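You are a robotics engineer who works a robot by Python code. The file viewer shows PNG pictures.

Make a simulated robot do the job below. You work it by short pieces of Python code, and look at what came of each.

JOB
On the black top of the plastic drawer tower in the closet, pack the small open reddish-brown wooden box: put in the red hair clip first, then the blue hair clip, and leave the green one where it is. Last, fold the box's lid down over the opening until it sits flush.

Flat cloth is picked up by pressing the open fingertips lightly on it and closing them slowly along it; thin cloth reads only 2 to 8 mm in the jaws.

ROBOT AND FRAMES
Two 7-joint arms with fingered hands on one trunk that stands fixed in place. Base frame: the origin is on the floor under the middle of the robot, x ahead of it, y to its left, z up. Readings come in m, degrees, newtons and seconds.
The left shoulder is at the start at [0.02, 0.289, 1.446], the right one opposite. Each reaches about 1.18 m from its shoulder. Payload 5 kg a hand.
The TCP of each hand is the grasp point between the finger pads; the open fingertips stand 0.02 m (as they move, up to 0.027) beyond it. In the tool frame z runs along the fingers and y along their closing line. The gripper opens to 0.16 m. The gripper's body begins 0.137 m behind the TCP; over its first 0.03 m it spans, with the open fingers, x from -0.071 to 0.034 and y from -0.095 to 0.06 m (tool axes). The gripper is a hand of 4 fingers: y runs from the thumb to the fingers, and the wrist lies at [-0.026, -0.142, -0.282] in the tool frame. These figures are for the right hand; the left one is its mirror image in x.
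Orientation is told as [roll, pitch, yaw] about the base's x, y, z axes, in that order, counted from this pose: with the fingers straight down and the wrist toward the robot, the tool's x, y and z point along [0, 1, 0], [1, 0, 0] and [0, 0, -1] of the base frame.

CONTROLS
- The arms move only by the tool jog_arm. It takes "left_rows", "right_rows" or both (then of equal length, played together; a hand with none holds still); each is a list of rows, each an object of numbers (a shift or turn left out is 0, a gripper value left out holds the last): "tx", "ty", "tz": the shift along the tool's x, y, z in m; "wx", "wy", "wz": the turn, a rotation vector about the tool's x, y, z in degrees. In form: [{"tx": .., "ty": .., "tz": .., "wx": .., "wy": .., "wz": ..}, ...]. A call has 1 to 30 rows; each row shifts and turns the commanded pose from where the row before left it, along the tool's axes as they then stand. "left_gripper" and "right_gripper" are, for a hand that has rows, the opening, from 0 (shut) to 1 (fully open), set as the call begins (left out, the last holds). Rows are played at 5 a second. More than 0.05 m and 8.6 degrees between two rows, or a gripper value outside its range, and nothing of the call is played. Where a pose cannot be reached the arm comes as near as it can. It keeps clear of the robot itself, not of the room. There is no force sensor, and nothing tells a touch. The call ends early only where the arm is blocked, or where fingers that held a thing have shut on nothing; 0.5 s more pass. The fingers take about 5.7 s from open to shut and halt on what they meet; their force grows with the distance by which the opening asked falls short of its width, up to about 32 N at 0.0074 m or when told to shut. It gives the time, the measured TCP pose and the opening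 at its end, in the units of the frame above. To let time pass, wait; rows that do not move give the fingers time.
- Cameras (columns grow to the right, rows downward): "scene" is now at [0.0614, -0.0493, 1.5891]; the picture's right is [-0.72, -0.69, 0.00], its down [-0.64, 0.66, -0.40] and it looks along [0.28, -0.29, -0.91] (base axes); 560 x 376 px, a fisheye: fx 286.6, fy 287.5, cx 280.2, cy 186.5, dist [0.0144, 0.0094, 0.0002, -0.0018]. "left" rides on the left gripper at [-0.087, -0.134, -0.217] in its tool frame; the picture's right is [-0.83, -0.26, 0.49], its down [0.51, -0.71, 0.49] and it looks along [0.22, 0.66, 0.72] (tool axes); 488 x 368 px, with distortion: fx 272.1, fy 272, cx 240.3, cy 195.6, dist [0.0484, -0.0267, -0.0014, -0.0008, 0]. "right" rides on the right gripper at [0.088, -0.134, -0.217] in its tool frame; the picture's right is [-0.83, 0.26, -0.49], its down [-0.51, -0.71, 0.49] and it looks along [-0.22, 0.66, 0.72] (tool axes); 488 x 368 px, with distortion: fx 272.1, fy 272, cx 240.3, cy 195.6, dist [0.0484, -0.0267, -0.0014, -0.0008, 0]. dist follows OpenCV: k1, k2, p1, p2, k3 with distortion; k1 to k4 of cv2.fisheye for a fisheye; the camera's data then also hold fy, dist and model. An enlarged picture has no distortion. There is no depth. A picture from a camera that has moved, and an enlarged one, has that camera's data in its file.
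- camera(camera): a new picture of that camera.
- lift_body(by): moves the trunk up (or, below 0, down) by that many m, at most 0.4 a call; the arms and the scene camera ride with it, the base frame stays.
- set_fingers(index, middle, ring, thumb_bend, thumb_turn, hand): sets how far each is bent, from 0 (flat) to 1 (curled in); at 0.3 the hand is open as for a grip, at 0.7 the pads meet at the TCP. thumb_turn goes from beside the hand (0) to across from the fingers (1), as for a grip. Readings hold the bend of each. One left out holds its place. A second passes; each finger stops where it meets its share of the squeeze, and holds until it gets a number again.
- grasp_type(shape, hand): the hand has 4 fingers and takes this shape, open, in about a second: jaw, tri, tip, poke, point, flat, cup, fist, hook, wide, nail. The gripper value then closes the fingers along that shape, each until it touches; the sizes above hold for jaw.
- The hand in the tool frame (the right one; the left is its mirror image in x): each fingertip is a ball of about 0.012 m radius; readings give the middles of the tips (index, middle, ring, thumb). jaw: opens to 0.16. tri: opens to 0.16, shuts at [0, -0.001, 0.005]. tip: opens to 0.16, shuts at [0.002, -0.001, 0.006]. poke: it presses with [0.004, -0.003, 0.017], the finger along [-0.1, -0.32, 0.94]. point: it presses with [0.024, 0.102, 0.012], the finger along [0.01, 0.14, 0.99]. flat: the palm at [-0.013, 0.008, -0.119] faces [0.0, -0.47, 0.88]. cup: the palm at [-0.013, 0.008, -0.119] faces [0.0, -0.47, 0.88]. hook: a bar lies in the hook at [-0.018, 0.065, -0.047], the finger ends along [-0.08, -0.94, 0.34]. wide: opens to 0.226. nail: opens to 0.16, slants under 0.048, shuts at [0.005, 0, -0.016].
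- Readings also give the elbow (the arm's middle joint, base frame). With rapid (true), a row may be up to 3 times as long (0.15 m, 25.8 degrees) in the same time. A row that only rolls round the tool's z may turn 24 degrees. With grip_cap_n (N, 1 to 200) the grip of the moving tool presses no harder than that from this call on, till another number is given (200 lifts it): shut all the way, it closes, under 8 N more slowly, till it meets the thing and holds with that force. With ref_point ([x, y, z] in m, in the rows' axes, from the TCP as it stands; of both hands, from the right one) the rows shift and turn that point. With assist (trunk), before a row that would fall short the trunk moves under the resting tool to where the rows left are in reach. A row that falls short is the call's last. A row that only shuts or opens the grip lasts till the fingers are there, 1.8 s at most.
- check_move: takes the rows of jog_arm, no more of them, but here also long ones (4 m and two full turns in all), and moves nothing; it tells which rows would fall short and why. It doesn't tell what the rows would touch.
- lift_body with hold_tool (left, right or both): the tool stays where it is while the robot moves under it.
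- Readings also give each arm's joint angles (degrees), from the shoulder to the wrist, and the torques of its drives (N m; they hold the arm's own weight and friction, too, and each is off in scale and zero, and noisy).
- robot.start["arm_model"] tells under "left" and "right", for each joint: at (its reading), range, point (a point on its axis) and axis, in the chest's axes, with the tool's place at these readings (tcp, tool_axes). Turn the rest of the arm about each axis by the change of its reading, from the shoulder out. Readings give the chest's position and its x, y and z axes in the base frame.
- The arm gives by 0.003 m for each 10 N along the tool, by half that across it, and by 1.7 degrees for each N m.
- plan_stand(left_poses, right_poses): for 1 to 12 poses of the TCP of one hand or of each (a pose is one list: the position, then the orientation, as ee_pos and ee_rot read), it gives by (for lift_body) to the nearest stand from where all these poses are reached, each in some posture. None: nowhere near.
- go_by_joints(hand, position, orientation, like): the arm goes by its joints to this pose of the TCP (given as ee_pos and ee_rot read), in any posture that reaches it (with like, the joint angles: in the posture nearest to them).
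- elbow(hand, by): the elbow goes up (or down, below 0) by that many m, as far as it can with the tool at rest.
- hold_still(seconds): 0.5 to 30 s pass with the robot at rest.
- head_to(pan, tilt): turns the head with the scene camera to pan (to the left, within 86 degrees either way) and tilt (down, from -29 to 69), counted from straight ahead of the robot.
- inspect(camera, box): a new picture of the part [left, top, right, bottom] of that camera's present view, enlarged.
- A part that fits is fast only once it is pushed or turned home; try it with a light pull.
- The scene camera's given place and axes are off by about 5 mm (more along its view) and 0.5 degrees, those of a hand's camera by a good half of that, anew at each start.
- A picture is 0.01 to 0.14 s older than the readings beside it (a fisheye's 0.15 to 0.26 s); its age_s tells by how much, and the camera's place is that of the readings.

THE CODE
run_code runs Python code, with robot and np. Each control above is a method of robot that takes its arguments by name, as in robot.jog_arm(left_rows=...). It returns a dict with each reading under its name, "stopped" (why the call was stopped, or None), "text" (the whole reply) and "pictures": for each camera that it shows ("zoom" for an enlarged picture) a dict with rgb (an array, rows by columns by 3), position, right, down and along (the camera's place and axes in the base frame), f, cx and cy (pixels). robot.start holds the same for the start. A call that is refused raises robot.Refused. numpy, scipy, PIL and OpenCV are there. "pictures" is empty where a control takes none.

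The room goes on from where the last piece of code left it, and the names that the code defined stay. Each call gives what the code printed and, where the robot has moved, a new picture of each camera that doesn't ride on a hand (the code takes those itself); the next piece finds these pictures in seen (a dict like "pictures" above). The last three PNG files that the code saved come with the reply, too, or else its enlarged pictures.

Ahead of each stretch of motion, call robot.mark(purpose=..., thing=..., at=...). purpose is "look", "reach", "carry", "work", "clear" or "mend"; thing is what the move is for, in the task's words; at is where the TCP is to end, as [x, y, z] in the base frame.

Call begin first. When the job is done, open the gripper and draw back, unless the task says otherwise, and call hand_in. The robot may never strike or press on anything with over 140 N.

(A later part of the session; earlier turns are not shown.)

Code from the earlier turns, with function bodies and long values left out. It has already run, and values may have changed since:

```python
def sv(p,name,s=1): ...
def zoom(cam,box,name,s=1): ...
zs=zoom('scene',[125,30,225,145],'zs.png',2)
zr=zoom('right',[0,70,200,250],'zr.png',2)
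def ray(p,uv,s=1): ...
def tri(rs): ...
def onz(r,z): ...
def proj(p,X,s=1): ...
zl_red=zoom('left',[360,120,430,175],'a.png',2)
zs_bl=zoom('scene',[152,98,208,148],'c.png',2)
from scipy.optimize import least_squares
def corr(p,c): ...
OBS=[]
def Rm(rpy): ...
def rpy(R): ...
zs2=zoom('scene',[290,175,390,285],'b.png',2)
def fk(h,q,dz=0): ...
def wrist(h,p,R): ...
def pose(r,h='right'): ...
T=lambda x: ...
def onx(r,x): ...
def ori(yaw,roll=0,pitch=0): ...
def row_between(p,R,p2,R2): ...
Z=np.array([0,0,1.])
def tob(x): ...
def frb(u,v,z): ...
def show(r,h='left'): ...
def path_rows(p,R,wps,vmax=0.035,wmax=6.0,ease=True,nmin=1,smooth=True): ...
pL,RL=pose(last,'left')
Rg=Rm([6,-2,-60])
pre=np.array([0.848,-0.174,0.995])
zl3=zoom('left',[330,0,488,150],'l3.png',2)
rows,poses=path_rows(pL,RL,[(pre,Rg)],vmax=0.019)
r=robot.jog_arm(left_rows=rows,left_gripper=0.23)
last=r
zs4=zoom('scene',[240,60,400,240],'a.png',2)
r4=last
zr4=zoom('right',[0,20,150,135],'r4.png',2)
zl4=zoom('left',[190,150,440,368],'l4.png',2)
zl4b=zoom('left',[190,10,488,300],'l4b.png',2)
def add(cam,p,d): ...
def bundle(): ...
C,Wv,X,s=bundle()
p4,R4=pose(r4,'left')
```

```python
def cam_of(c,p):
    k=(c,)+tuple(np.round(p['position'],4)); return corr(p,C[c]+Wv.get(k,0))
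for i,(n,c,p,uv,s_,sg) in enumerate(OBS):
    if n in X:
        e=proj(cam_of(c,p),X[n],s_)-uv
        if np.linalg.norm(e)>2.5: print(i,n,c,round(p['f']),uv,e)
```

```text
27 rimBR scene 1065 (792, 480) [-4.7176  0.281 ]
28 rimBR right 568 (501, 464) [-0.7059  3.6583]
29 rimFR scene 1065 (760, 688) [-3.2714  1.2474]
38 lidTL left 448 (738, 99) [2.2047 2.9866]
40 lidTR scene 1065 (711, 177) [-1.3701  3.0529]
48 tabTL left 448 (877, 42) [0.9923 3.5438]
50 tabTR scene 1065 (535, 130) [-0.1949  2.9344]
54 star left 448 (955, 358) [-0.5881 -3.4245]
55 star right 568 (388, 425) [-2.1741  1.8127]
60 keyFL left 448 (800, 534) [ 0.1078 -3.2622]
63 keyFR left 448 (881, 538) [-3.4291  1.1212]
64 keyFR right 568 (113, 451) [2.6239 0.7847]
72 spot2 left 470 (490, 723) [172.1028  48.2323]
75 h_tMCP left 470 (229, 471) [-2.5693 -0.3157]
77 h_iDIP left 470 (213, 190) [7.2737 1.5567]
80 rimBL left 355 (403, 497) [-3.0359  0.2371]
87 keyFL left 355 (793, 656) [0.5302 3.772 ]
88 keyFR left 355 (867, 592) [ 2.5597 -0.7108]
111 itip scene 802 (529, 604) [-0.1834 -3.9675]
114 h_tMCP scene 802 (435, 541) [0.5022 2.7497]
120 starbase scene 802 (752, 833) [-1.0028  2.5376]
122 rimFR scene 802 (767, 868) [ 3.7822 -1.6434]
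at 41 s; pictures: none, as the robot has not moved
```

```python
OBS[72]=('spot1',)+OBS[72][1:]
OBS[77]=OBS[77][:5]+(6,)
C,Wv,X,s=bundle(); print(s.cost,len(s.fun)); print(C)
for k in X: print(k,X[k],tob(X[k]), R4.T@(X[k]-p4) if (k.startswith('h_') or 'tip' in k) else '')
print(r4['left_fingertips'])
```

```text
40.5753082019357 338
{'scene': array([-0.0041,  0.0033, -0.0001, -0.0031,  0.0018,  0.0019]), 'left': array([-0.0027, -0.0016,  0.005 , -0.0009,  0.0004,  0.0004]), 'right': array([ 0.0007,  0.0004, -0.0029,  0.0008,  0.0009, -0.0032])}
bluepearl [ 0.6214 -0.2537  0.8973] [ 0.0868 -0.101   0.8973] 
botBR [ 0.7473 -0.3566  0.8802] [0.0699 0.0608 0.8802] 
botFL [ 0.7729 -0.1737  0.8833] [-0.0771 -0.051   0.8833] 
botFR [ 0.6678 -0.2788  0.8832] [ 0.0715 -0.0505  0.8832] 
floorBL [ 0.8411 -0.2506  0.9097] [-0.0713  0.0516  0.9097] 
greenpearl [ 0.6426 -0.1693  0.8973] [ 0.0122 -0.1459  0.8973] 
h_iDIP [ 0.8537 -0.2204  1.0111] [-0.1016  0.0391  1.0111] [-0.0164  0.0456 -0.0155]
h_iPIP [ 0.8509 -0.2336  1.0497] [-0.0902  0.0465  1.0497] [-0.0213  0.057  -0.0544]
h_mDIP [ 0.8478 -0.1774  1.046 ] [-0.1276  0.0045  1.046 ] [ 0.0038  0.0067 -0.0498]
h_tIP [ 0.8069 -0.1397  1.0193] [-0.1252 -0.0511  1.0193] [-0.0154 -0.0473 -0.0269]
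h_tMCP [ 0.7887 -0.1335  1.0675] [-0.1167 -0.0683  1.0675] [-0.0227 -0.0601 -0.0766]
itip [ 0.8603 -0.1997  0.9929] [-0.1208  0.0291  0.9929] [-0.0024  0.0304  0.0038]
keyFL [ 0.7101 -0.1913  0.91  ] [-0.0201 -0.0827  0.91  ] 
keyFR [ 0.6862 -0.2158  0.9087] [ 0.0141 -0.0822  0.9087] 
lidBL [ 0.8528 -0.2534  0.9597] [-0.0776  0.0619  0.9597] 
lidBR [ 0.7509 -0.36    0.9573] [0.0698 0.0657 0.9573] 
lidTL [ 0.8668 -0.2692  1.0653] [-0.0764  0.083   1.0653] 
lidTR [ 0.7657 -0.3749  1.0631] [0.0698 0.0867 1.0631] 
redpearl [ 0.8724 -0.1801  0.897 ] [-0.1432  0.0237  0.897 ] 
rimBL [ 0.8505 -0.2505  0.9546] [-0.0781  0.0582  0.9546] 
rimBR [ 0.7462 -0.3543  0.9548] [0.0692 0.0583 0.9548] 
rimFL [ 0.7729 -0.1746  0.9549] [-0.0765 -0.0503  0.9549] 
rimFR [ 0.6693 -0.2778  0.9546] [ 0.0697 -0.0501  0.9546] 
spot1 [ 0.818 -0.099  0.88 ] [-0.1618 -0.0721  0.88  ] 
spot2 [ 0.7679 -0.0965  0.88  ] [-0.1279 -0.1092  0.88  ] 
spotbig [ 0.7214 -0.1613  0.8803] [-0.0493 -0.096   0.8803] 
star [ 0.745  -0.2994  0.939 ] [0.0313 0.0186 0.939 ] 
starbase [ 0.7457 -0.3001  0.912 ] [0.0313 0.0196 0.912 ] 
tabTL [ 0.8309 -0.3116  1.0817] [-0.021   0.0878  1.0817] 
tabTR [ 0.8068 -0.3363  1.0802] [0.0134 0.0882 1.0802] 
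topBL [ 1.0458 -0.2768  0.88  ] [-0.198   0.2145  0.88  ] 
topFL [ 0.7702 -0.0047  0.8801] [-0.1943 -0.1728  0.8801] 
ttip [ 0.8318 -0.1475  0.9898] [-0.1374 -0.0281  0.9898] [-0.0011 -0.0292  0.005 ]
[[-0.0022, 0.0301, 0.0063], [0.0153, -0.0053, -0.0737], [0.0449, -0.0107, -0.0871], [0.0002, -0.0312, 0.0053]]
at 41 s; pictures: none, as the robot has not moved
```

```python
ZT=0.880
rim=np.array([X[k] for k in ('rimFL','rimFR','rimBL','rimBR')])
BC=rim.mean(0)*[1,1,0]; U=(rim[1]-rim[0]+rim[3]-rim[2])*[1,1,0]; U/=np.linalg.norm(U); V=np.cross(Z,U); print(BC,U,V,np.degrees(np.arctan2(V[1],V[0])))
for k in ('floorBL','star','starbase','lidTL','lidTR','lidBL','lidBR','tabTL','tabTR','keyFL','keyFR','topBL'): print(k,tob(X[k]))
q=cam_of('left',zl4)
for uv,z in [((475,397),.883),((479,442),.883),((440,391),.889),((445,453),.889),((335,414),.889),((340,472),.889),((317,432),.889)]: print('red',onz(ray(q,uv,2),z))
q=cam_of('left',zl_red)
rb=[onz(ray(q,uv,2),ZT+.003) for uv in [(238,325),(527,484),(597,425)]]; print(rb)
q=cam_of('scene',zs_bl)
bb=[onz(ray(q,uv,2),ZT+.003) for uv in [(718,682),(947,518),(248,755),(546,752),(555,695)]]; print(bb)
q=cam_of('left',zl4b)
for uv in [(412,490),(568,645),(633,266),(866,364)]: print('inner',tob(onz(ray(q,uv,2),0.955)))
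```

```text
[ 0.7597 -0.2643  0.    ] [-0.7087 -0.7055 -0.    ] [ 0.7055 -0.7087  0.    ] -45.13166832799343
floorBL [-0.0673  0.0477  0.9097]
star [0.0352 0.0145 0.939 ]
starbase [0.0352 0.0155 0.912 ]
lidTL [-0.0724  0.079   1.0653]
lidTR [0.0738 0.0826 1.0631]
lidBL [-0.0736  0.058   0.9597]
lidBR [0.0738 0.0616 0.9573]
tabTL [-0.017   0.0838  1.0817]
tabTR [0.0174 0.0842 1.0802]
keyFL [-0.0163 -0.0867  0.91  ]
keyFR [ 0.0179 -0.0863  0.9087]
topBL [-0.1939  0.2107  0.88  ]
red [ 0.8294 -0.1987  0.883 ]
red [ 0.8267 -0.183   0.883 ]
red [ 0.8401 -0.199   0.889 ]
red [ 0.8362 -0.1772  0.889 ]
red [ 0.8829 -0.1895  0.889 ]
red [ 0.8774 -0.1682  0.889 ]
red [ 0.8899 -0.1824  0.889 ]
[array([ 0.8841, -0.1697,  0.883 ]), array([ 0.827 , -0.1841,  0.883 ]), array([ 0.8303, -0.198 ,  0.883 ])]
[array([ 0.6161, -0.2097,  0.883 ]), array([ 0.6143, -0.2681,  0.883 ]), array([ 0.67  , -0.1332,  0.883 ]), array([ 0.6276, -0.1752,  0.883 ]), array([ 0.6373, -0.1849,  0.883 ])]
inner [-0.0678  0.0521  0.955 ]
inner [-0.0662 -0.0492  0.955 ]
inner [0.0677 0.0521 0.955 ]
inner [ 0.0673 -0.0494  0.955 ]
at 41 s; pictures: none, as the robot has not moved
```

```python
RED=np.array([0.8576,-0.1837]); BLUE=np.array([0.6222,-0.2391])
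def fib(n):
    i=np.arange(n)+.5; ph=np.arccos(1-2*i/n); th=np.pi*(1+5**.5)*i
    return np.stack([np.cos(th)*np.sin(ph),np.sin(th)*np.sin(ph),np.cos(ph)],1)
def hand_model(w,h='left'):
    """points (x,y,z,r) in tool frame, w opening"""
    d=(w-0.037)/2; pts=[]; lab=[]
    def caps(a,b,r,r2,n,l):
        for t in np.linspace(0,1,n): pts.append(list(np.array(a)*(1-t)+np.array(b)*t)+[r*(1-t)+r2*t]); lab.append(l)
    def cyl(c,hw,r,l):
        for x in np.linspace(-hw,hw,5):
            for a in np.linspace(0,2*np.pi,16,endpoint=False): pts.append([c[0]+x,c[1]+r*np.cos(a),c[2]+r*np.sin(a),0]); lab.append(l)
    it=(-0.002,0.0303+d,0.006); iD=(-0.002,0.046+.9*d,-0.016); iP=(-0.005,0.057+.55*d,-0.055); iM=(-0.012,0.047,-0.122)
    tt=(0,-0.031-d,0.005); tI=(0.001,-0.048-.85*d,-0.027); tM=(0,-0.061-.5*d,-0.077); tC=(-0.008,-0.03,-0.14)
    caps(it,iD,.012,.011,6,'idist'); cyl(iD,.015,.0115,'iDIP'); caps(iD,iP,.0115,.012,8,'imid'); cyl(iP,.0165,.0125,'iPIP'); caps(iP,iM,.013,.017,10,'iprox')
    caps(tt,tI,.012,.013,8,'tdist'); cyl(tI,.0175,.015,'tIP'); caps(tI,tM,.015,.017,8,'tprox'); caps(tM,tC,.023,.03,8,'tmeta')
    mM=(0.018,0.05,-0.119); mP=(0.02,0.05,-0.047); mD=(0.018,0.007,-0.05)
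    rM=(0.055,0.04,-0.125); rP=(0.055,0.04,-0.057); rD=(0.05,0.0,-0.063)
    for M,P_,D,l in ((mM,mP,mD,'mid'),(rM,rP,rD,'ring')):
        caps(M,P_,.016,.013,8,l); caps(P_,D,.012,.012,6,l); cyl(P_,.0165,.0125,l); cyl(D,.015,.0115,l)
    for x in (-0.008,0.025,0.055): caps((x,0.035,-0.13),(x,-0.08,-0.2),.023,.03,8,'palm')
    caps((0.026,-0.09,-0.215),(0.026,-0.142,-0.282),.062,.055,3,'wrist'); caps((-0.087,-0.134,-0.217),(-0.087,-0.15,-0.235),.02,.02,2,'cam')
    pts=np.array(pts)
    if h=='right': pts[:,0]*=-1
    return pts,np.array(lab)
def sdbox(p,c,hs):
    q=np.abs(p-c)-hs; return np.linalg.norm(np.maximum(q,0),axis=1)+np.minimum(q.max(1),0)
HV,HZ=0.060,0.957
def sdlid(b,ang):
    a=np.radians(ang); e=np.array([0,-np.cos(a),np.sin(a)]); n=np.array([0,np.sin(a),np.cos(a)])
    d=b-[0,HV,HZ]; l=np.stack([d[:,0],d@e,d@n],1)
    return np.minimum(sdbox(l,[0,.056,.003],[.075,.056,.004]),sdbox(l,[0,.119,0.0],[.018,.01,.003]))
def sdclip(Pw,c,ang,z0):
    a=np.radians(ang); d=Pw-[c[0],c[1],z0]; l=np.stack([d[:,0]*np.cos(a)+d[:,1]*np.sin(a),-d[:,0]*np.sin(a)+d[:,1]*np.cos(a),d[:,2]],1)
    return sdbox(l,[0,0,.007],[.027,.007,.005])-.003
def obst(Pw,lid=102):
    b=tob(Pw); o={}
    o['L']=sdbox(b,[-.071,0,.9175],[.004,.056,.0375]); o['R']=sdbox(b,[.071,0,.9175],[.004,.056,.0375])
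    o['F']=sdbox(b,[0,-.052,.9175],[.075,.004,.0375]); o['B']=sdbox(b,[0,.052,.9175],[.075,.004,.0375])
    o['star']=sdbox(b,[.035,.015,.931],[.013,.003,.021]); o['key']=sdbox(b,[0,-.071,.908],[.018,.017,.004])
    if lid is not None: o['lid']=sdlid(b,lid)
    o['wall']=0.215-b[:,1]
    return o
def clear(p,R,w,h='left',lid=102,clips=(),n=3,hm=None):
    pts,lab=hm or hand_model(w,h); Pw=pts[:,:3]@R.T+p
    o=obst(Pw,lid)
    for i,c in enumerate(clips): o['clip%d'%i]=sdclip(Pw,*c)
    out=[]
    for k,d in o.items():
        d=d-pts[:,3]; i=d.argmin(); out.append((round(float(d[i]),4),k,str(lab[i])))
    return sorted(out)[:n]
dirR=np.array([np.cos(np.radians(13.8)),np.sin(np.radians(13.8))])
for yaw in (-60,-64,-68,-72,-76):
  for roll in (3,6):
    R=Rm([roll,0,yaw]); mid=np.append(RED+0.002*dirR,ZT+0.013); p=mid-R@[-0.001,-0.0005,0.0058]
    print(yaw,roll,p,clear(p,R,0.037),round(np.linalg.norm(wrist('left',p,R)-[0.021,0.2894,1.246]),3))
```

```text
-60 3 [ 0.8604 -0.1833  0.8988] [(0.0119, 'lid', 'iprox'), (0.0173, 'B', 'iPIP'), (0.0173, 'L', 'iPIP')] 0.853
-60 6 [ 0.8601 -0.1835  0.8989] [(0.0076, 'lid', 'iprox'), (0.0146, 'B', 'iPIP'), (0.0146, 'L', 'iPIP')] 0.844
-64 3 [ 0.8604 -0.1834  0.8988] [(0.0086, 'lid', 'iPIP'), (0.0132, 'B', 'iPIP'), (0.0132, 'L', 'iPIP')] 0.86
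-64 6 [ 0.8601 -0.1835  0.8989] [(0.0053, 'lid', 'iPIP'), (0.0108, 'B', 'iPIP'), (0.0108, 'L', 'iPIP')] 0.85
-68 3 [ 0.8604 -0.1834  0.8988] [(0.0041, 'lid', 'iPIP'), (0.0092, 'B', 'iPIP'), (0.0092, 'L', 'iPIP')] 0.867
-68 6 [ 0.8601 -0.1835  0.8989] [(0.001, 'lid', 'iPIP'), (0.0068, 'B', 'iPIP'), (0.0068, 'L', 'iPIP')] 0.857
-72 3 [ 0.8604 -0.1835  0.8988] [(0.0004, 'lid', 'iPIP'), (0.0047, 'B', 'iPIP'), (0.0047, 'L', 'iPIP')] 0.875
-72 6 [ 0.8601 -0.1836  0.8989] [(-0.0, 'lid', 'iPIP'), (0.0023, 'B', 'iPIP'), (0.0023, 'L', 'iPIP')] 0.864
-76 3 [ 0.8603 -0.1835  0.8988] [(-0.0004, 'lid', 'iPIP'), (0.0012, 'B', 'iPIP'), (0.0012, 'L', 'iPIP')] 0.883
-76 6 [ 0.86   -0.1836  0.8989] [(-0.0009, 'B', 'iPIP'), (-0.0009, 'L', 'iPIP'), (0.001, 'lid', 'iprox')] 0.871
at 41 s; pictures: none, as the robot has not moved
```

```python
pL,RL=pose(last,'left')
mid=np.append(RED+0.002*dirR,ZT+0.0128); pg=mid-RL@[-0.001,-0.0005,0.0058]; print(pg)
rows,poses=path_rows(pL,RL,[(pg+[-0.001,0.001,0.03],RL),(pg,RL)],vmax=0.012)
print(len(rows),robot.check_move(left_rows=rows)['text'],min(clear(q,Q,0.037)[0] for q,Q in poses))
robot.mark(purpose='reach',thing='red hair clip',at=[float(a) for a in pg])
r=robot.jog_arm(left_rows=rows); last=r; show(r)
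zl5=zoom('left',[190,170,350,340],'a.png',2)
zs5=zoom('scene',[275,130,365,220],'b.png',2)
```

```text
[ 0.86   -0.1833  0.8987]
11 every row is in reach
left fingertips at the last pose, as now bent (base frame): [[0.873, -0.21, 0.895], [0.862, -0.173, 0.975], [0.883, -0.153, 0.991], [0.844, -0.155, 0.894]] (0.0092, 'lid', 'iPIP')
t 46.4
stopped None
left_ee_pos [0.8622, -0.1855, 0.9021]
left_ee_rot [6.0, -1.8, -59.9]
left_gripper_width 0.0377
left_bend [0.6, 0.93, 0.95, 0.61, 1.0]
left_fingertips [[-0.0022, 0.0301, 0.0063], [0.0153, -0.0053, -0.0737], [0.0449, -0.0107, -0.0871], [0.0008, -0.033, 0.0053]]
left_joint angles [106.1, -19.9, 16.6, 40.5, 17.6, -31.5, -54.0]
left_joint torques [48.04, 8.34, 4.22, -18.77, 1.32, 2.04, -0.08]
left_elbow [0.4261, 0.1273, 1.329]
chest position [0.0086, -0.0044, 1.2455]
a.png (372, 488, 3) 600.6 179.0 56.4
b.png (560, 560, 3) 1714.7 31.2 352.2
at 48 s; pictures: scene, a.png, b.png
```

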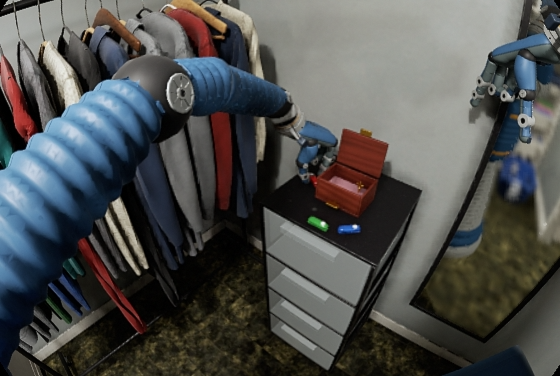

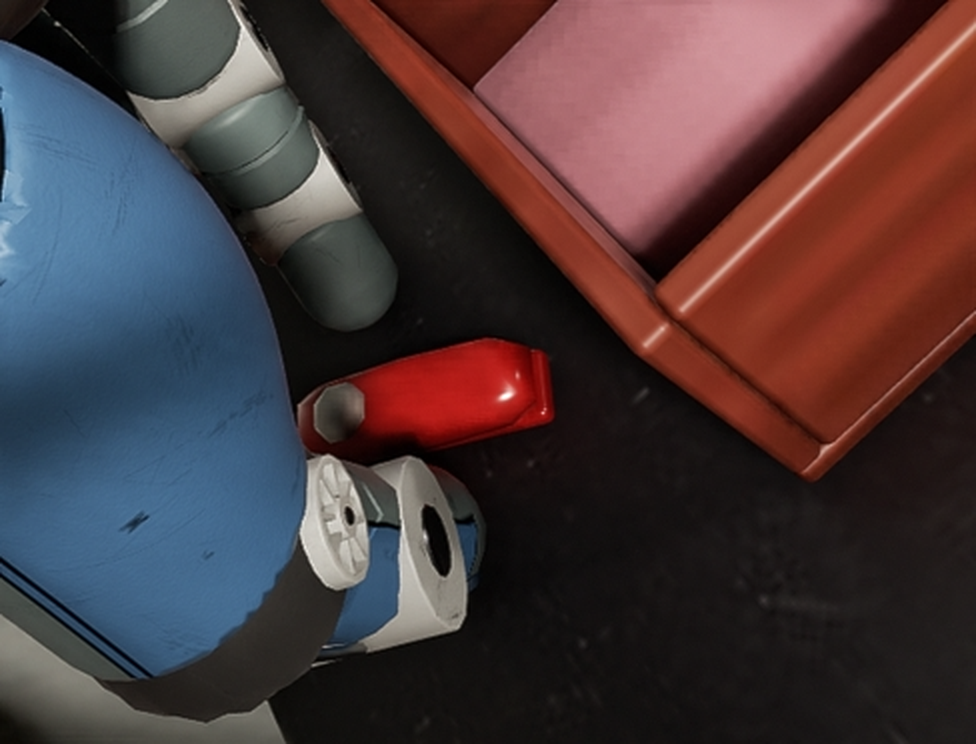

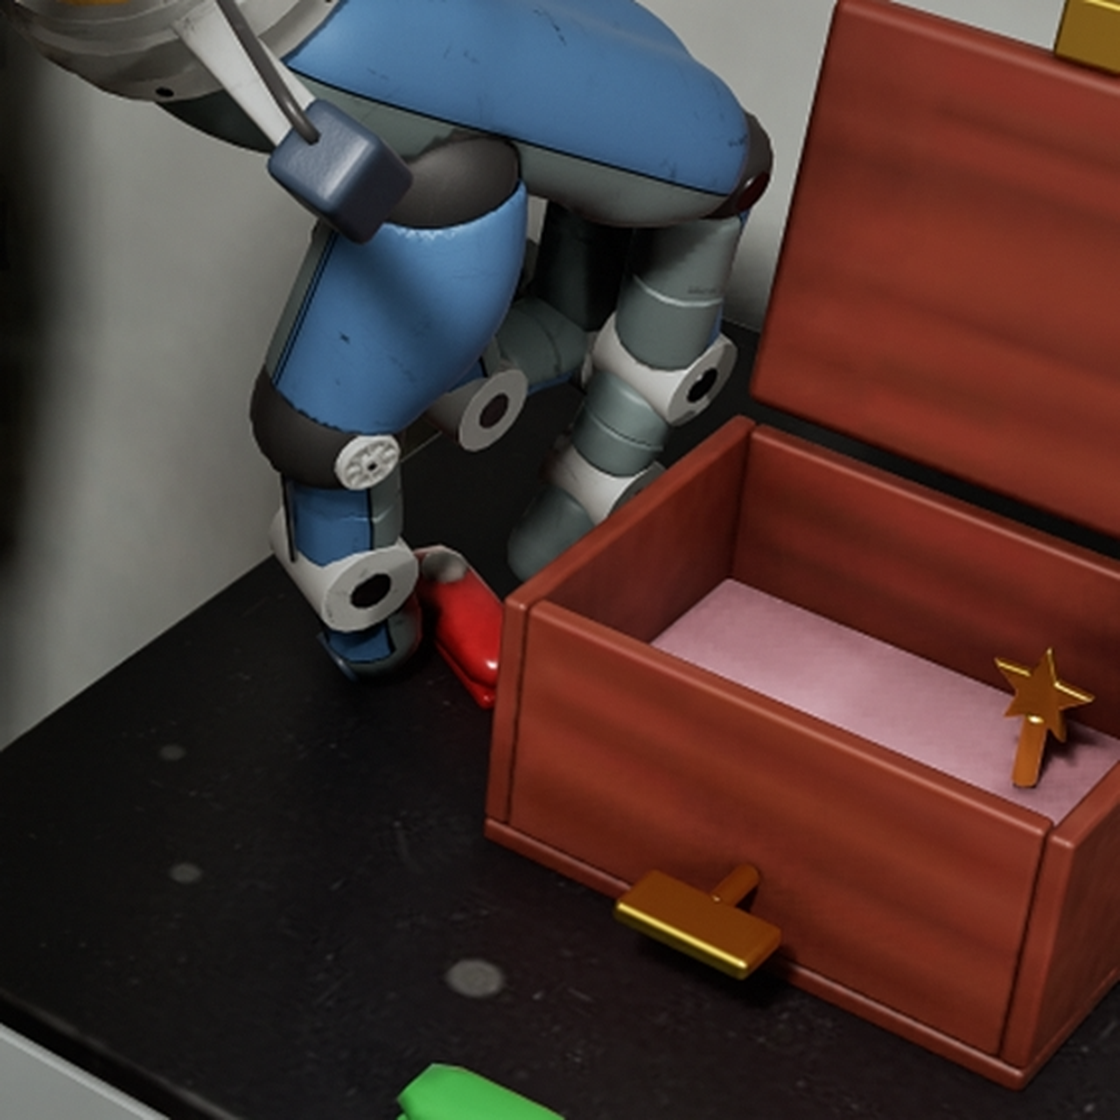

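```python
pL,RL=pose(last,'left')
q=cam_of('left',zl5); q2=cam_of('scene',zs5)
print(proj(q,X['redpearl'],2),'obs (339,412)'); print(proj(q2,X['spot1'],2),proj(q2,X['spot2'],2),proj(q2,X['spotbig'],2),'obs (172,752),(185,873),(474,978)')
for t in last['left_fingertips']: print(pL+RL@t,proj(q,pL+RL@t,2),proj(q2,pL+RL@t,2))
zs6=zoom('scene',[292,160,330,195],'a.png',2)
zr6=zoom('right',[10,70,110,135],'b.png',2)
```

```text
[337.7629 415.9129] obs (339,412)
[168.8713 750.5838] [182.0218 871.8787] [471.699 976.837] obs (172,752),(185,873),(474,978)
[ 0.8761 -0.2125  0.8966] [352.684  280.3133] [554.8107 551.8298]
[ 0.8649 -0.1751  0.9768] [ 92.3257 314.2055] [446.6012 325.9769]
[ 0.8862 -0.1559  0.993 ] [-96.0146 395.1093] [362.9312 233.8785]
[ 0.8469 -0.1564  0.8959] [418.3261 536.3848] [370.5029 625.8863]
a.png (560, 560, 3) 2089.0 53.0 346.1
b.png (372, 488, 3) 1367.8 1130.8 644.1
at 51 s; pictures: a.png, b.png
```

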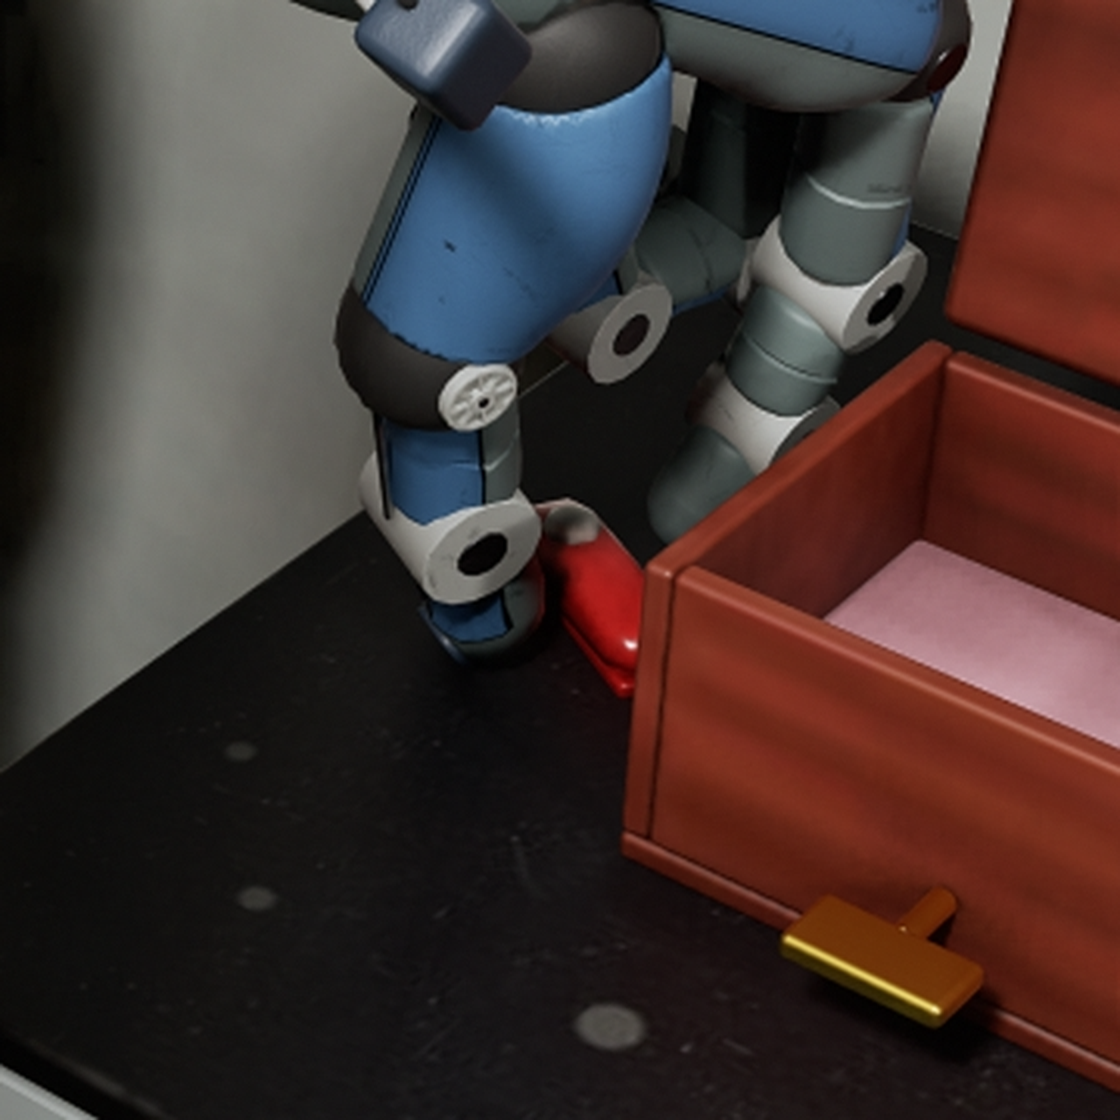

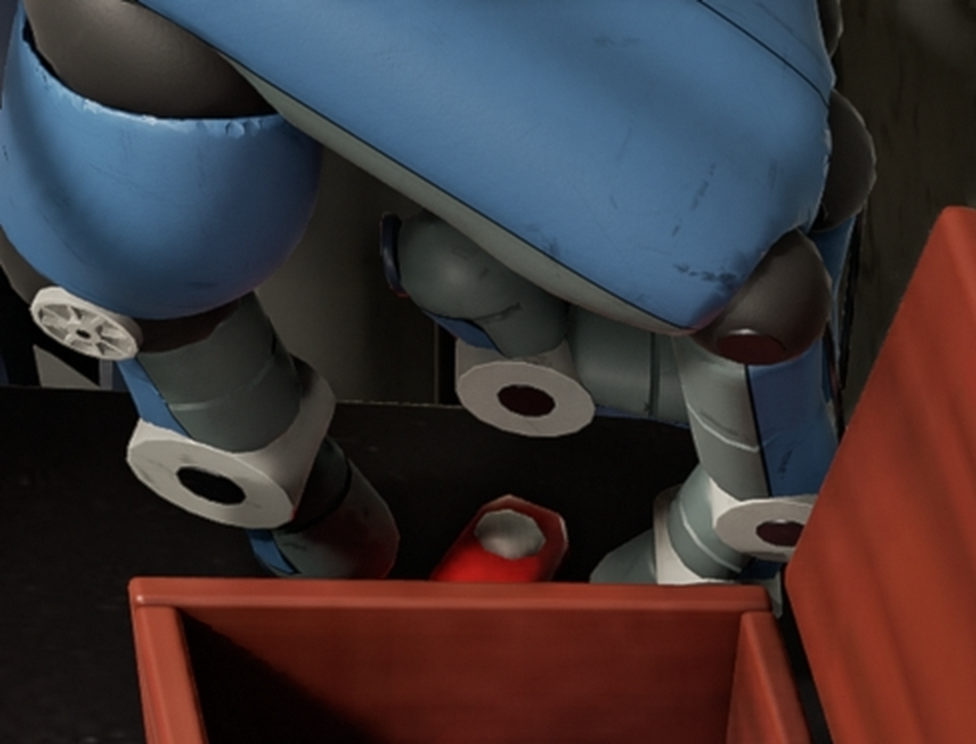

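```python
cmd_p,cmd_R=poses[-1]
th=np.array([0,-0.031,0.005])
R2=Rm([6,0.5,-60]); p2=cmd_p+cmd_R@th-R2@th+[-0.0005,0,0.003]; print(p2)
rows,poses=path_rows(cmd_p,cmd_R,[(p2,R2)],ease=False,nmin=1)
rows+= [dict(tz=0.0)]*9
r=robot.jog_arm(left_rows=rows,left_gripper=0.0,grip_cap_n=8); last=r; show(r); cmd_p,cmd_R=p2,R2
zl5=zoom('left',[190,170,350,340],'a.png',2)
zs5=zoom('scene',[292,160,330,195],'b.png',2)
zr6=zoom('right',[10,70,110,135],'c.png',2)
```

```text
[ 0.8596 -0.1835  0.9003]
t 56.0
stopped None
left_ee_pos [0.8627, -0.1863, 0.9023]
left_ee_rot [5.9, 0.3, -59.9]
left_gripper_width 0.0121
left_bend [0.65, 1.0, 1.0, 0.66, 1.0]
left_fingertips [[-0.0033, 0.0184, 0.0073], [0.0145, -0.0054, -0.0914], [0.0446, -0.0082, -0.1033], [0.0006, -0.0212, 0.0051]]
left_joint angles [104.6, -21.5, 14.1, 36.1, 16.6, -35.5, -51.1]
left_joint torques [49.47, 8.79, 2.83, -19.62, 1.1, 1.55, -0.09]
left_elbow [0.4285, 0.118, 1.3139]
chest position [0.0091, -0.0048, 1.2454]
a.png (372, 488, 3) 600.6 179.0 56.4
b.png (560, 560, 3) 2089.0 53.0 346.1
c.png (372, 488, 3) 1367.8 1130.8 644.1
at 59 s; pictures: scene, a.png, b.png, c.png
```

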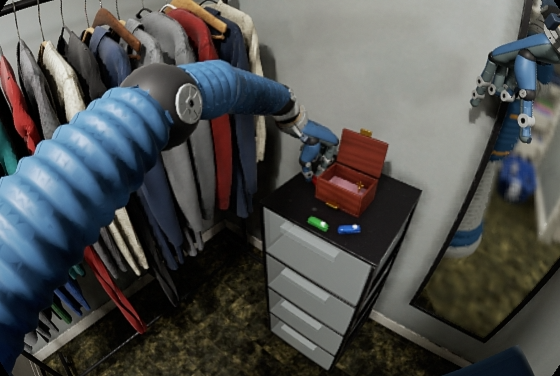

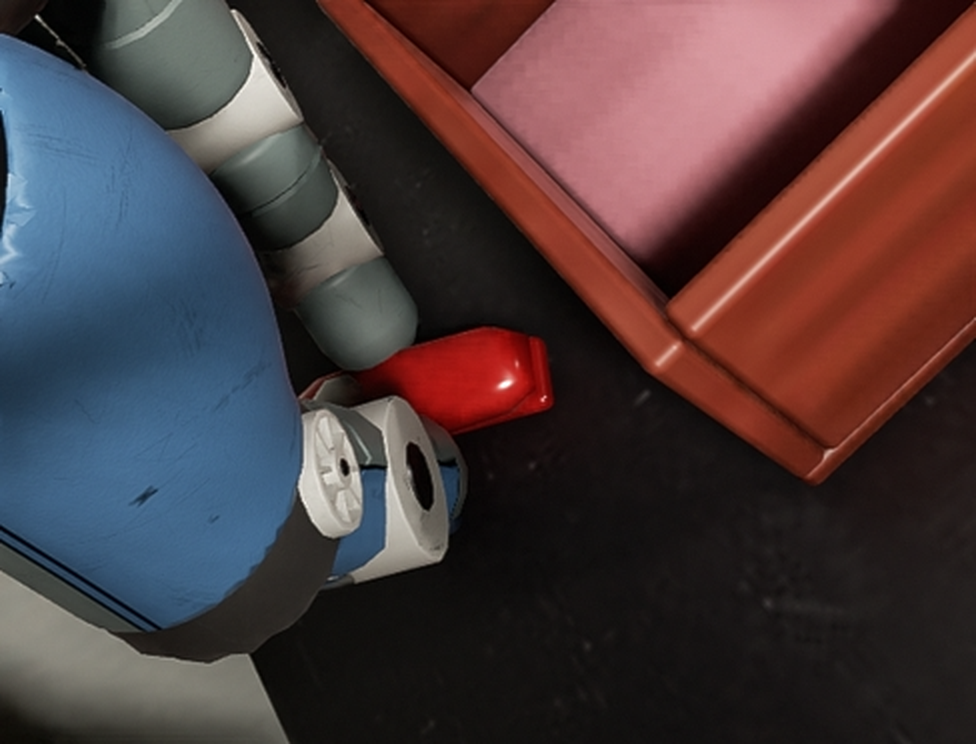

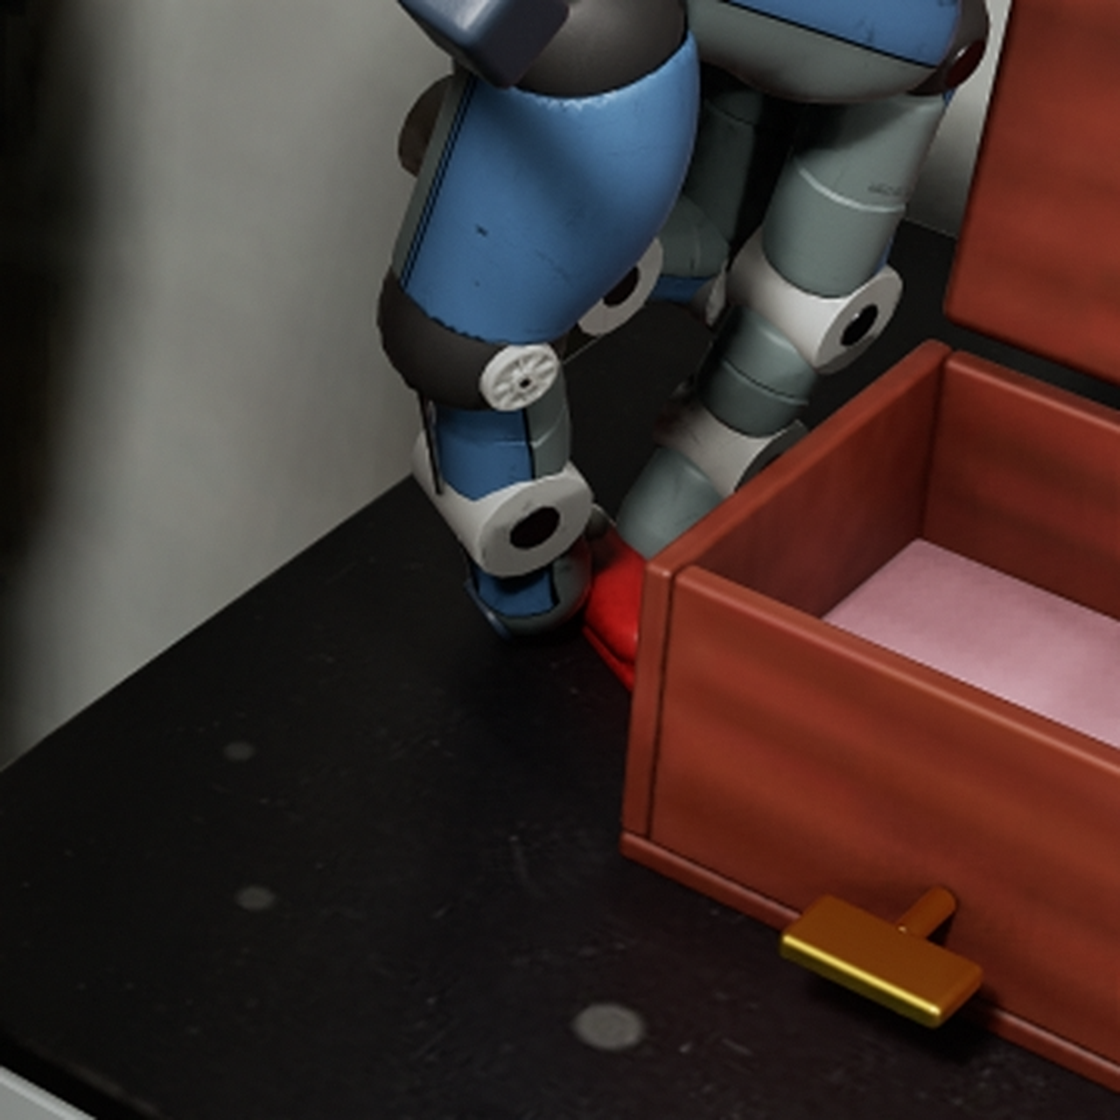

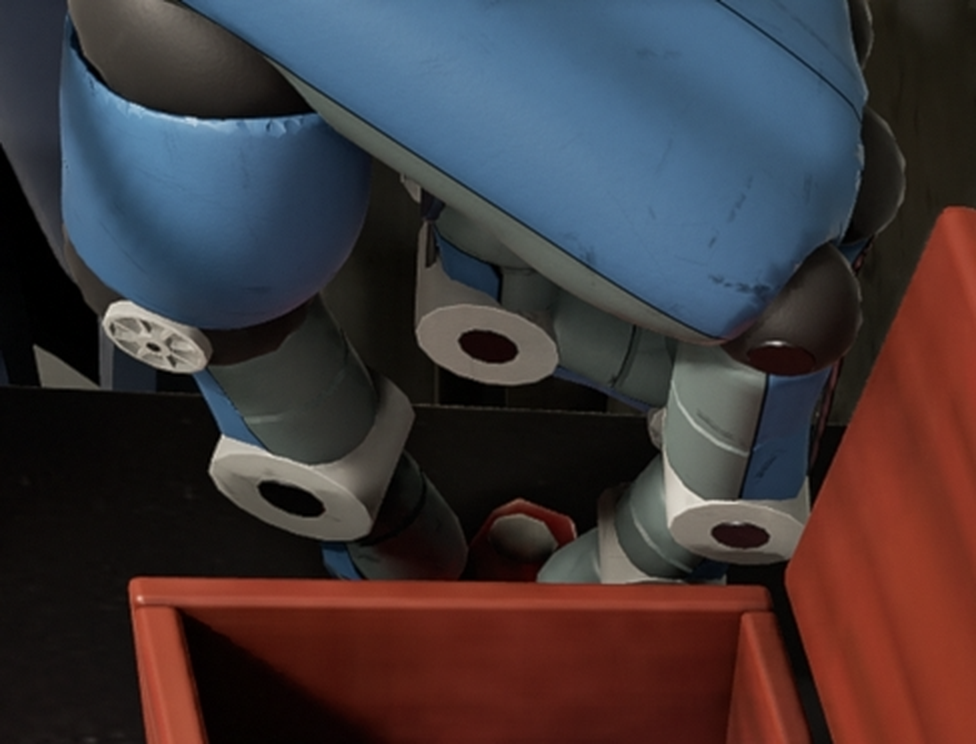

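```python
pL,RL=pose(last,'left'); p_grasp,R_grasp=pL,RL
up=pL+[0,0,0.088]-0.02*V
rows1,ps1=path_rows(pL,RL,[(pL+[0,0,0.012],RL)],vmax=0.004,ease=False)
rows2,ps2=path_rows(*ps1[-1],[(pL+[0,0,0.03]-0.003*V,RL),(up,RL)],vmax=0.01,ease=False)
rows=rows1+rows2
print(len(rows),min(clear(q,Q,0.016)[0] for q,Q in ps1+ps2))
robot.mark(purpose='carry',thing='red hair clip',at=[0.768,-0.255,0.938])
r=robot.jog_arm(left_rows=rows); last=r; show(r)
zl7=zoom('left',[190,170,350,340],'a.png',2)
zs7=zoom('scene',[292,130,330,170],'b.png',2)
zr7=zoom('right',[0,45,120,135],'c.png',2)
```

```text
12 (0.0064, 'lid', 'iprox')
t 63.5
stopped None
left_ee_pos [0.8445, -0.1705, 0.9901]
left_ee_rot [5.7, 0.6, -60.0]
left_gripper_width 0.0113
left_bend [0.65, 1.0, 1.0, 0.67, 1.0]
left_fingertips [[-0.0033, 0.0184, 0.0073], [0.015, -0.0041, -0.0915], [0.0466, -0.0067, -0.1043], [-0.0006, -0.0204, 0.0052]]
left_joint angles [115.9, -18.1, 19.8, 46.7, 13.0, -36.2, -48.6]
left_joint torques [52.22, 13.78, 5.44, -21.4, 1.65, 2.28, -0.01]
left_elbow [0.4126, 0.1408, 1.4029]
chest position [0.0102, -0.0055, 1.2448]
a.png (372, 488, 3) 600.6 179.0 56.4
b.png (560, 560, 3) 2089.0 51.1 550.0
c.png (372, 488, 3) 1138.6 981.4 618.2
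at 66 s; pictures: scene, a.png, b.png, c.png
```

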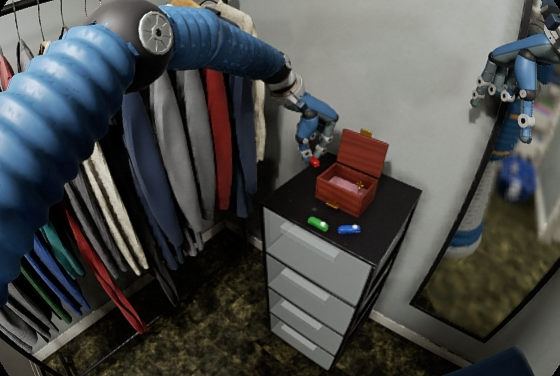

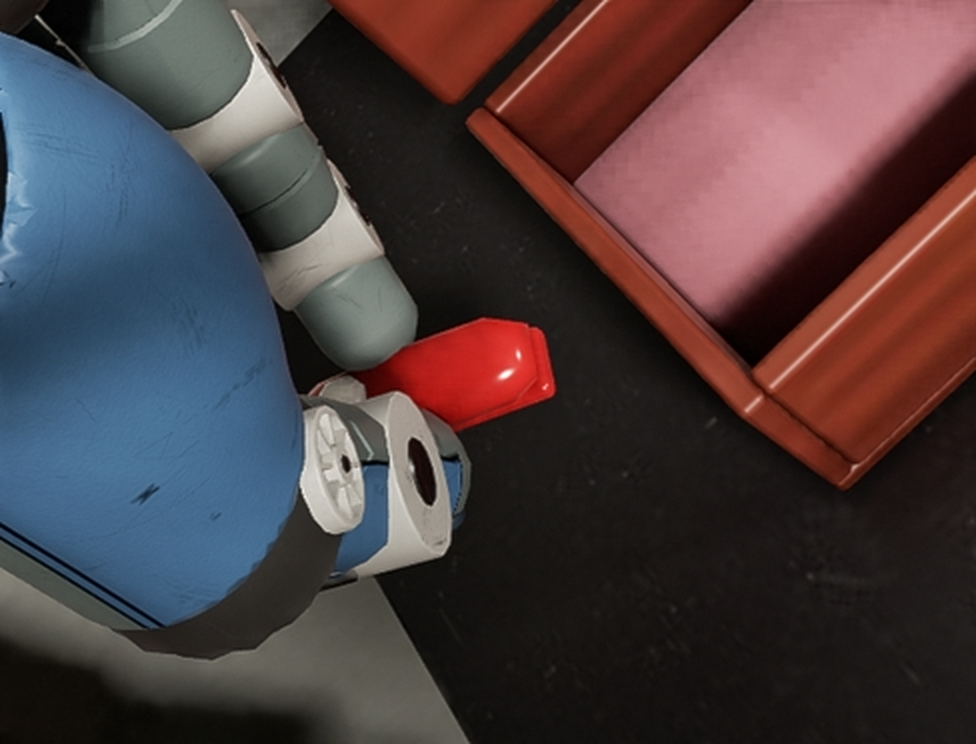

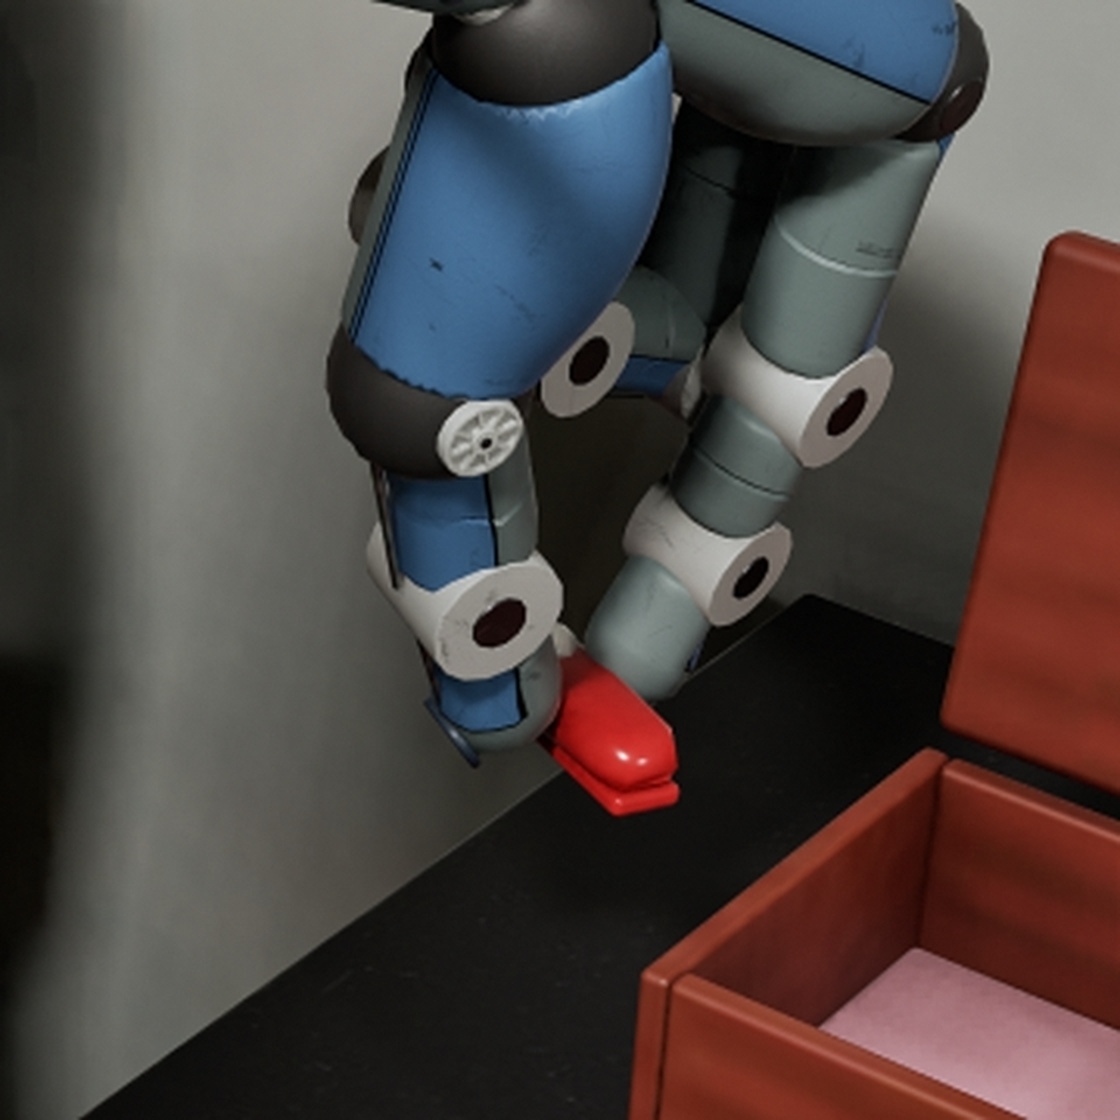

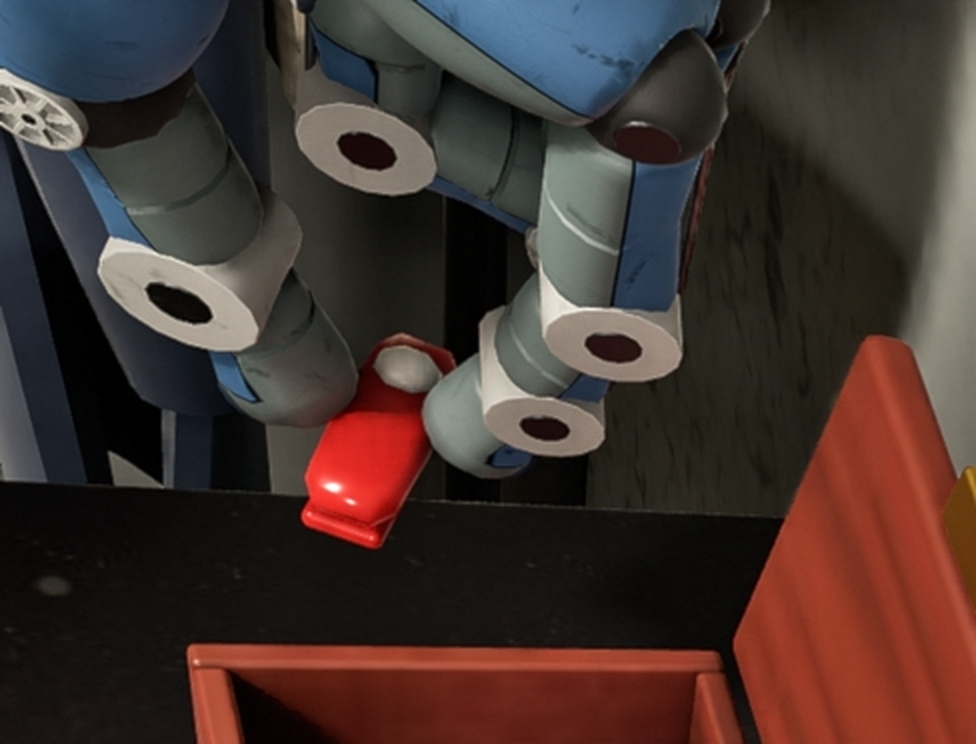

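```python
pL,RL=pose(last,'left')
ql,qs,qr=cam_of('left',zl7),cam_of('scene',zs7),cam_of('right',zr7)
H={}
for n,a,b,c in [('tIP',(423,470),(499,622),(179,302)),('tMCP',(346,464),(486,443),(30,118)),('iPIP',(267,58),(847,411),(613,347)),('iDIP',None,(751,577),(546,428)),('iMCP',None,(962,104),(647,142)),('mDIP',None,(589,361),(366,151)),('c1',(552,394),(617,810),(305,519)),('c2',(541,329),(676,800),(377,544)),('pearl',(340,392),(560,645),(408,369))]:
    x,e=tri([ray(q,uv,2) for q,uv in ((ql,a),(qs,b),(qr,c)) if uv]); H[n]=RL.T@(x-pL); print(n,H[n],e)
```

```text
tIP [-0.016  -0.0364 -0.0258] [0.0009, 0.0008, 0.0006]
tMCP [-0.0246 -0.0551 -0.0773] [0.001, 0.001, 0.0006]
iPIP [-0.0221  0.0444 -0.0534] [0.002, 0.0014, 0.0007]
iDIP [-0.0168  0.0317 -0.0137] [0.0005, 0.0005]
iMCP [-0.0323  0.0466 -0.1238] [0.0005, 0.0005]
mDIP [ 0.0026 -0.0048 -0.0651] [0.0005, 0.0005]
c1 [-0.0335 -0.0135  0.0175] [0.0007, 0.001, 0.0006]
c2 [-0.0364  0.0008  0.0179] [0.001, 0.0011, 0.0008]
pearl [0.0073 0.0031 0.0056] [0.0021, 0.0025, 0.0014]
at 66 s; pictures: none, as the robot has not moved
```

```python
from scipy.optimize import minimize
ZF=0.910
def clip_pts(c,d,up):
    d=np.array(d,float); d/=np.linalg.norm(d); up=np.array(up,float); up-=d*(up@d); up/=np.linalg.norm(up); s_=np.cross(up,d)
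    return np.array([list(np.array(c)+a*d+b*s_+e*up)+[0.003] for a in np.linspace(-.027,.027,9) for b in (-.006,.006) for e in (-.0045,.0045)])
def full_model(ws,h,cp=None):
    ms=[hand_model(w,h) for w in ws]
    for m in ms: m[0][m[1]=='tdist',3]=0.0138
    pts=np.vstack([m[0] for m in ms]); lab=np.concatenate([m[1] for m in ms])
    if cp is not None: pts=np.vstack([pts,cp]); lab=np.concatenate([lab,['clip']*len(cp)])
    return pts,lab
cc=np.array([-0.006,0,0.014]); cd=np.array([.975,.21,.05]); cp=clip_pts(cc,cd,[0,0,-1])
hm=full_model([0.014,0.025],'left',cp)
def cons(p,R,hm,clips=(),lid=102,ups=(0,0.012,0.03)):
    pts,lab=hm; out=[]
    for dz in ups:
        Pw=pts[:,:3]@R.T+p+[0,0,dz]; o=obst(Pw,lid)
        out+=[(d-pts[:,3]).min() for d in o.values()]
        if dz==0:
            out.append((Pw[:,2]-pts[:,3]).min()-ZF+0.002)
            for c in clips: out.append((sdclip(Pw,*c)-pts[:,3]).min()+0.002)
    return np.array(out)
def opt_place(yaw,hm,cc,wl=0.5,m=0.0045,clips=(),x0=(-0.005,0,0.95,0,0),rb=(-5,15),pb=(-20,20)):
    def dec(x): return frb(x[0]/100,x[1]/100,x[2]/100),Rm([x[3]*10,x[4]*10,yaw])
    def f(x):
        p,R=dec(x); b=tob(p+R@cc); return 100*(b[2]+wl*b[0])
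    x0=np.array(x0)*[100,100,100,.1,.1]
    s=minimize(f,x0,method='SLSQP',bounds=[(-5,5),(-4,4),(92,100),(rb[0]/10,rb[1]/10),(pb[0]/10,pb[1]/10)],constraints=dict(type='ineq',fun=lambda x:100*(cons(*dec(x),hm,clips)-m)),options=dict(maxiter=60,eps=1e-3,ftol=1e-4))
    return dec(s.x)
sol={}
for yaw in (-45,-15,0,10,20,30,45):
    p,R=opt_place(yaw,hm,cc); sol[yaw]=(p,R); b=tob(p+R@cc)
    ck=robot.check_move(left_rows=[row_between(pL,RL,p,R)])['text'].split('\n')[0]
    print(yaw,rpy(R).round(1),'clip',b,'drop %.4f'%(b[2]-0.0075-ZF),clear(p,R,0,hm=hm,n=2),ck[:150])
```

```text
-45 [ 11.7  -3.4 -45. ] clip [-0.0315  0.0026  0.9411] drop 0.0236 [(0.0045, 'B', 'idist'), (0.0045, 'F', 'tdist')] every row is in reach
-15 [  1.3  -5.6 -15. ] clip [-0.0319  0.0056  0.9367] drop 0.0192 [(0.0045, 'F', 'tdist'), (0.0045, 'L', 'clip')] every row is in reach
0 [15.  -6.3  0. ] clip [-0.0301 -0.0015  0.9324] drop 0.0149 [(0.0045, 'F', 'tIP'), (0.0045, 'L', 'idist')] every row is in reach
10 [  8. -20.  10.] clip [-0.0305  0.0125  0.9257] drop 0.0082 [(0.0045, 'B', 'iDIP'), (0.0045, 'L', 'idist')] every row is in reach
20 [ 1.2 -8.1 20. ] clip [-0.012   0.0078  0.9208] drop 0.0033 [(0.0045, 'L', 'iDIP'), (0.0069, 'star', 'tIP')] every row is in reach
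30 [ 1.2 -8.  30. ] clip [-0.0122  0.0039  0.9208] drop 0.0033 [(0.0045, 'L', 'iDIP'), (0.0055, 'star', 'tIP')] left hand would fall short: row 1 (row 1: joint 2 at its end (1 is at the shoulder); short by 0.013 m and 9.0 degrees; no clear posture reaches the la
45 [ 1.5 -8.6 45. ] clip [-0.0155 -0.0124  0.921 ] drop 0.0035 [(0.0045, 'L', 'imid'), (0.0049, 'F', 'clip')] left hand would fall short: row 1 (row 1: joint 2 at its end (1 is at the shoulder); short by 0.025 m and 21.0 degrees; no clear posture reaches the l
at 75 s; pictures: scene
```

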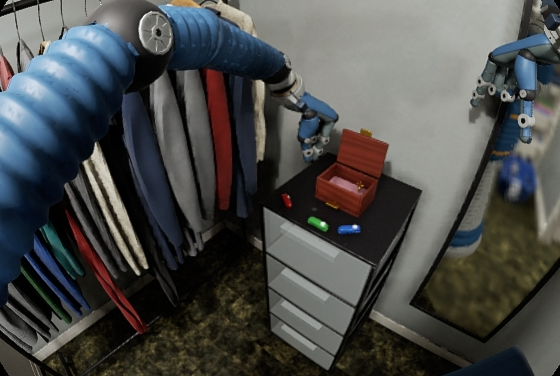

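```python
zs8=zoom('scene',[268,183,310,220],'a.png',2)
r=robot.camera(camera='left'); sv(r['pictures']['left'],'b.png',2); pl8=r['pictures']['left']; print(r['text'][:700])
zs8b=zoom('scene',[255,110,400,250],'c.png',2)
```

```text
a.png (560, 560, 3) 2089.0 214.9 169.7
taken
c.png (560, 560, 3) 1029.1 92.7 306.0
at 79 s; pictures: a.png, b.png, c.png
```

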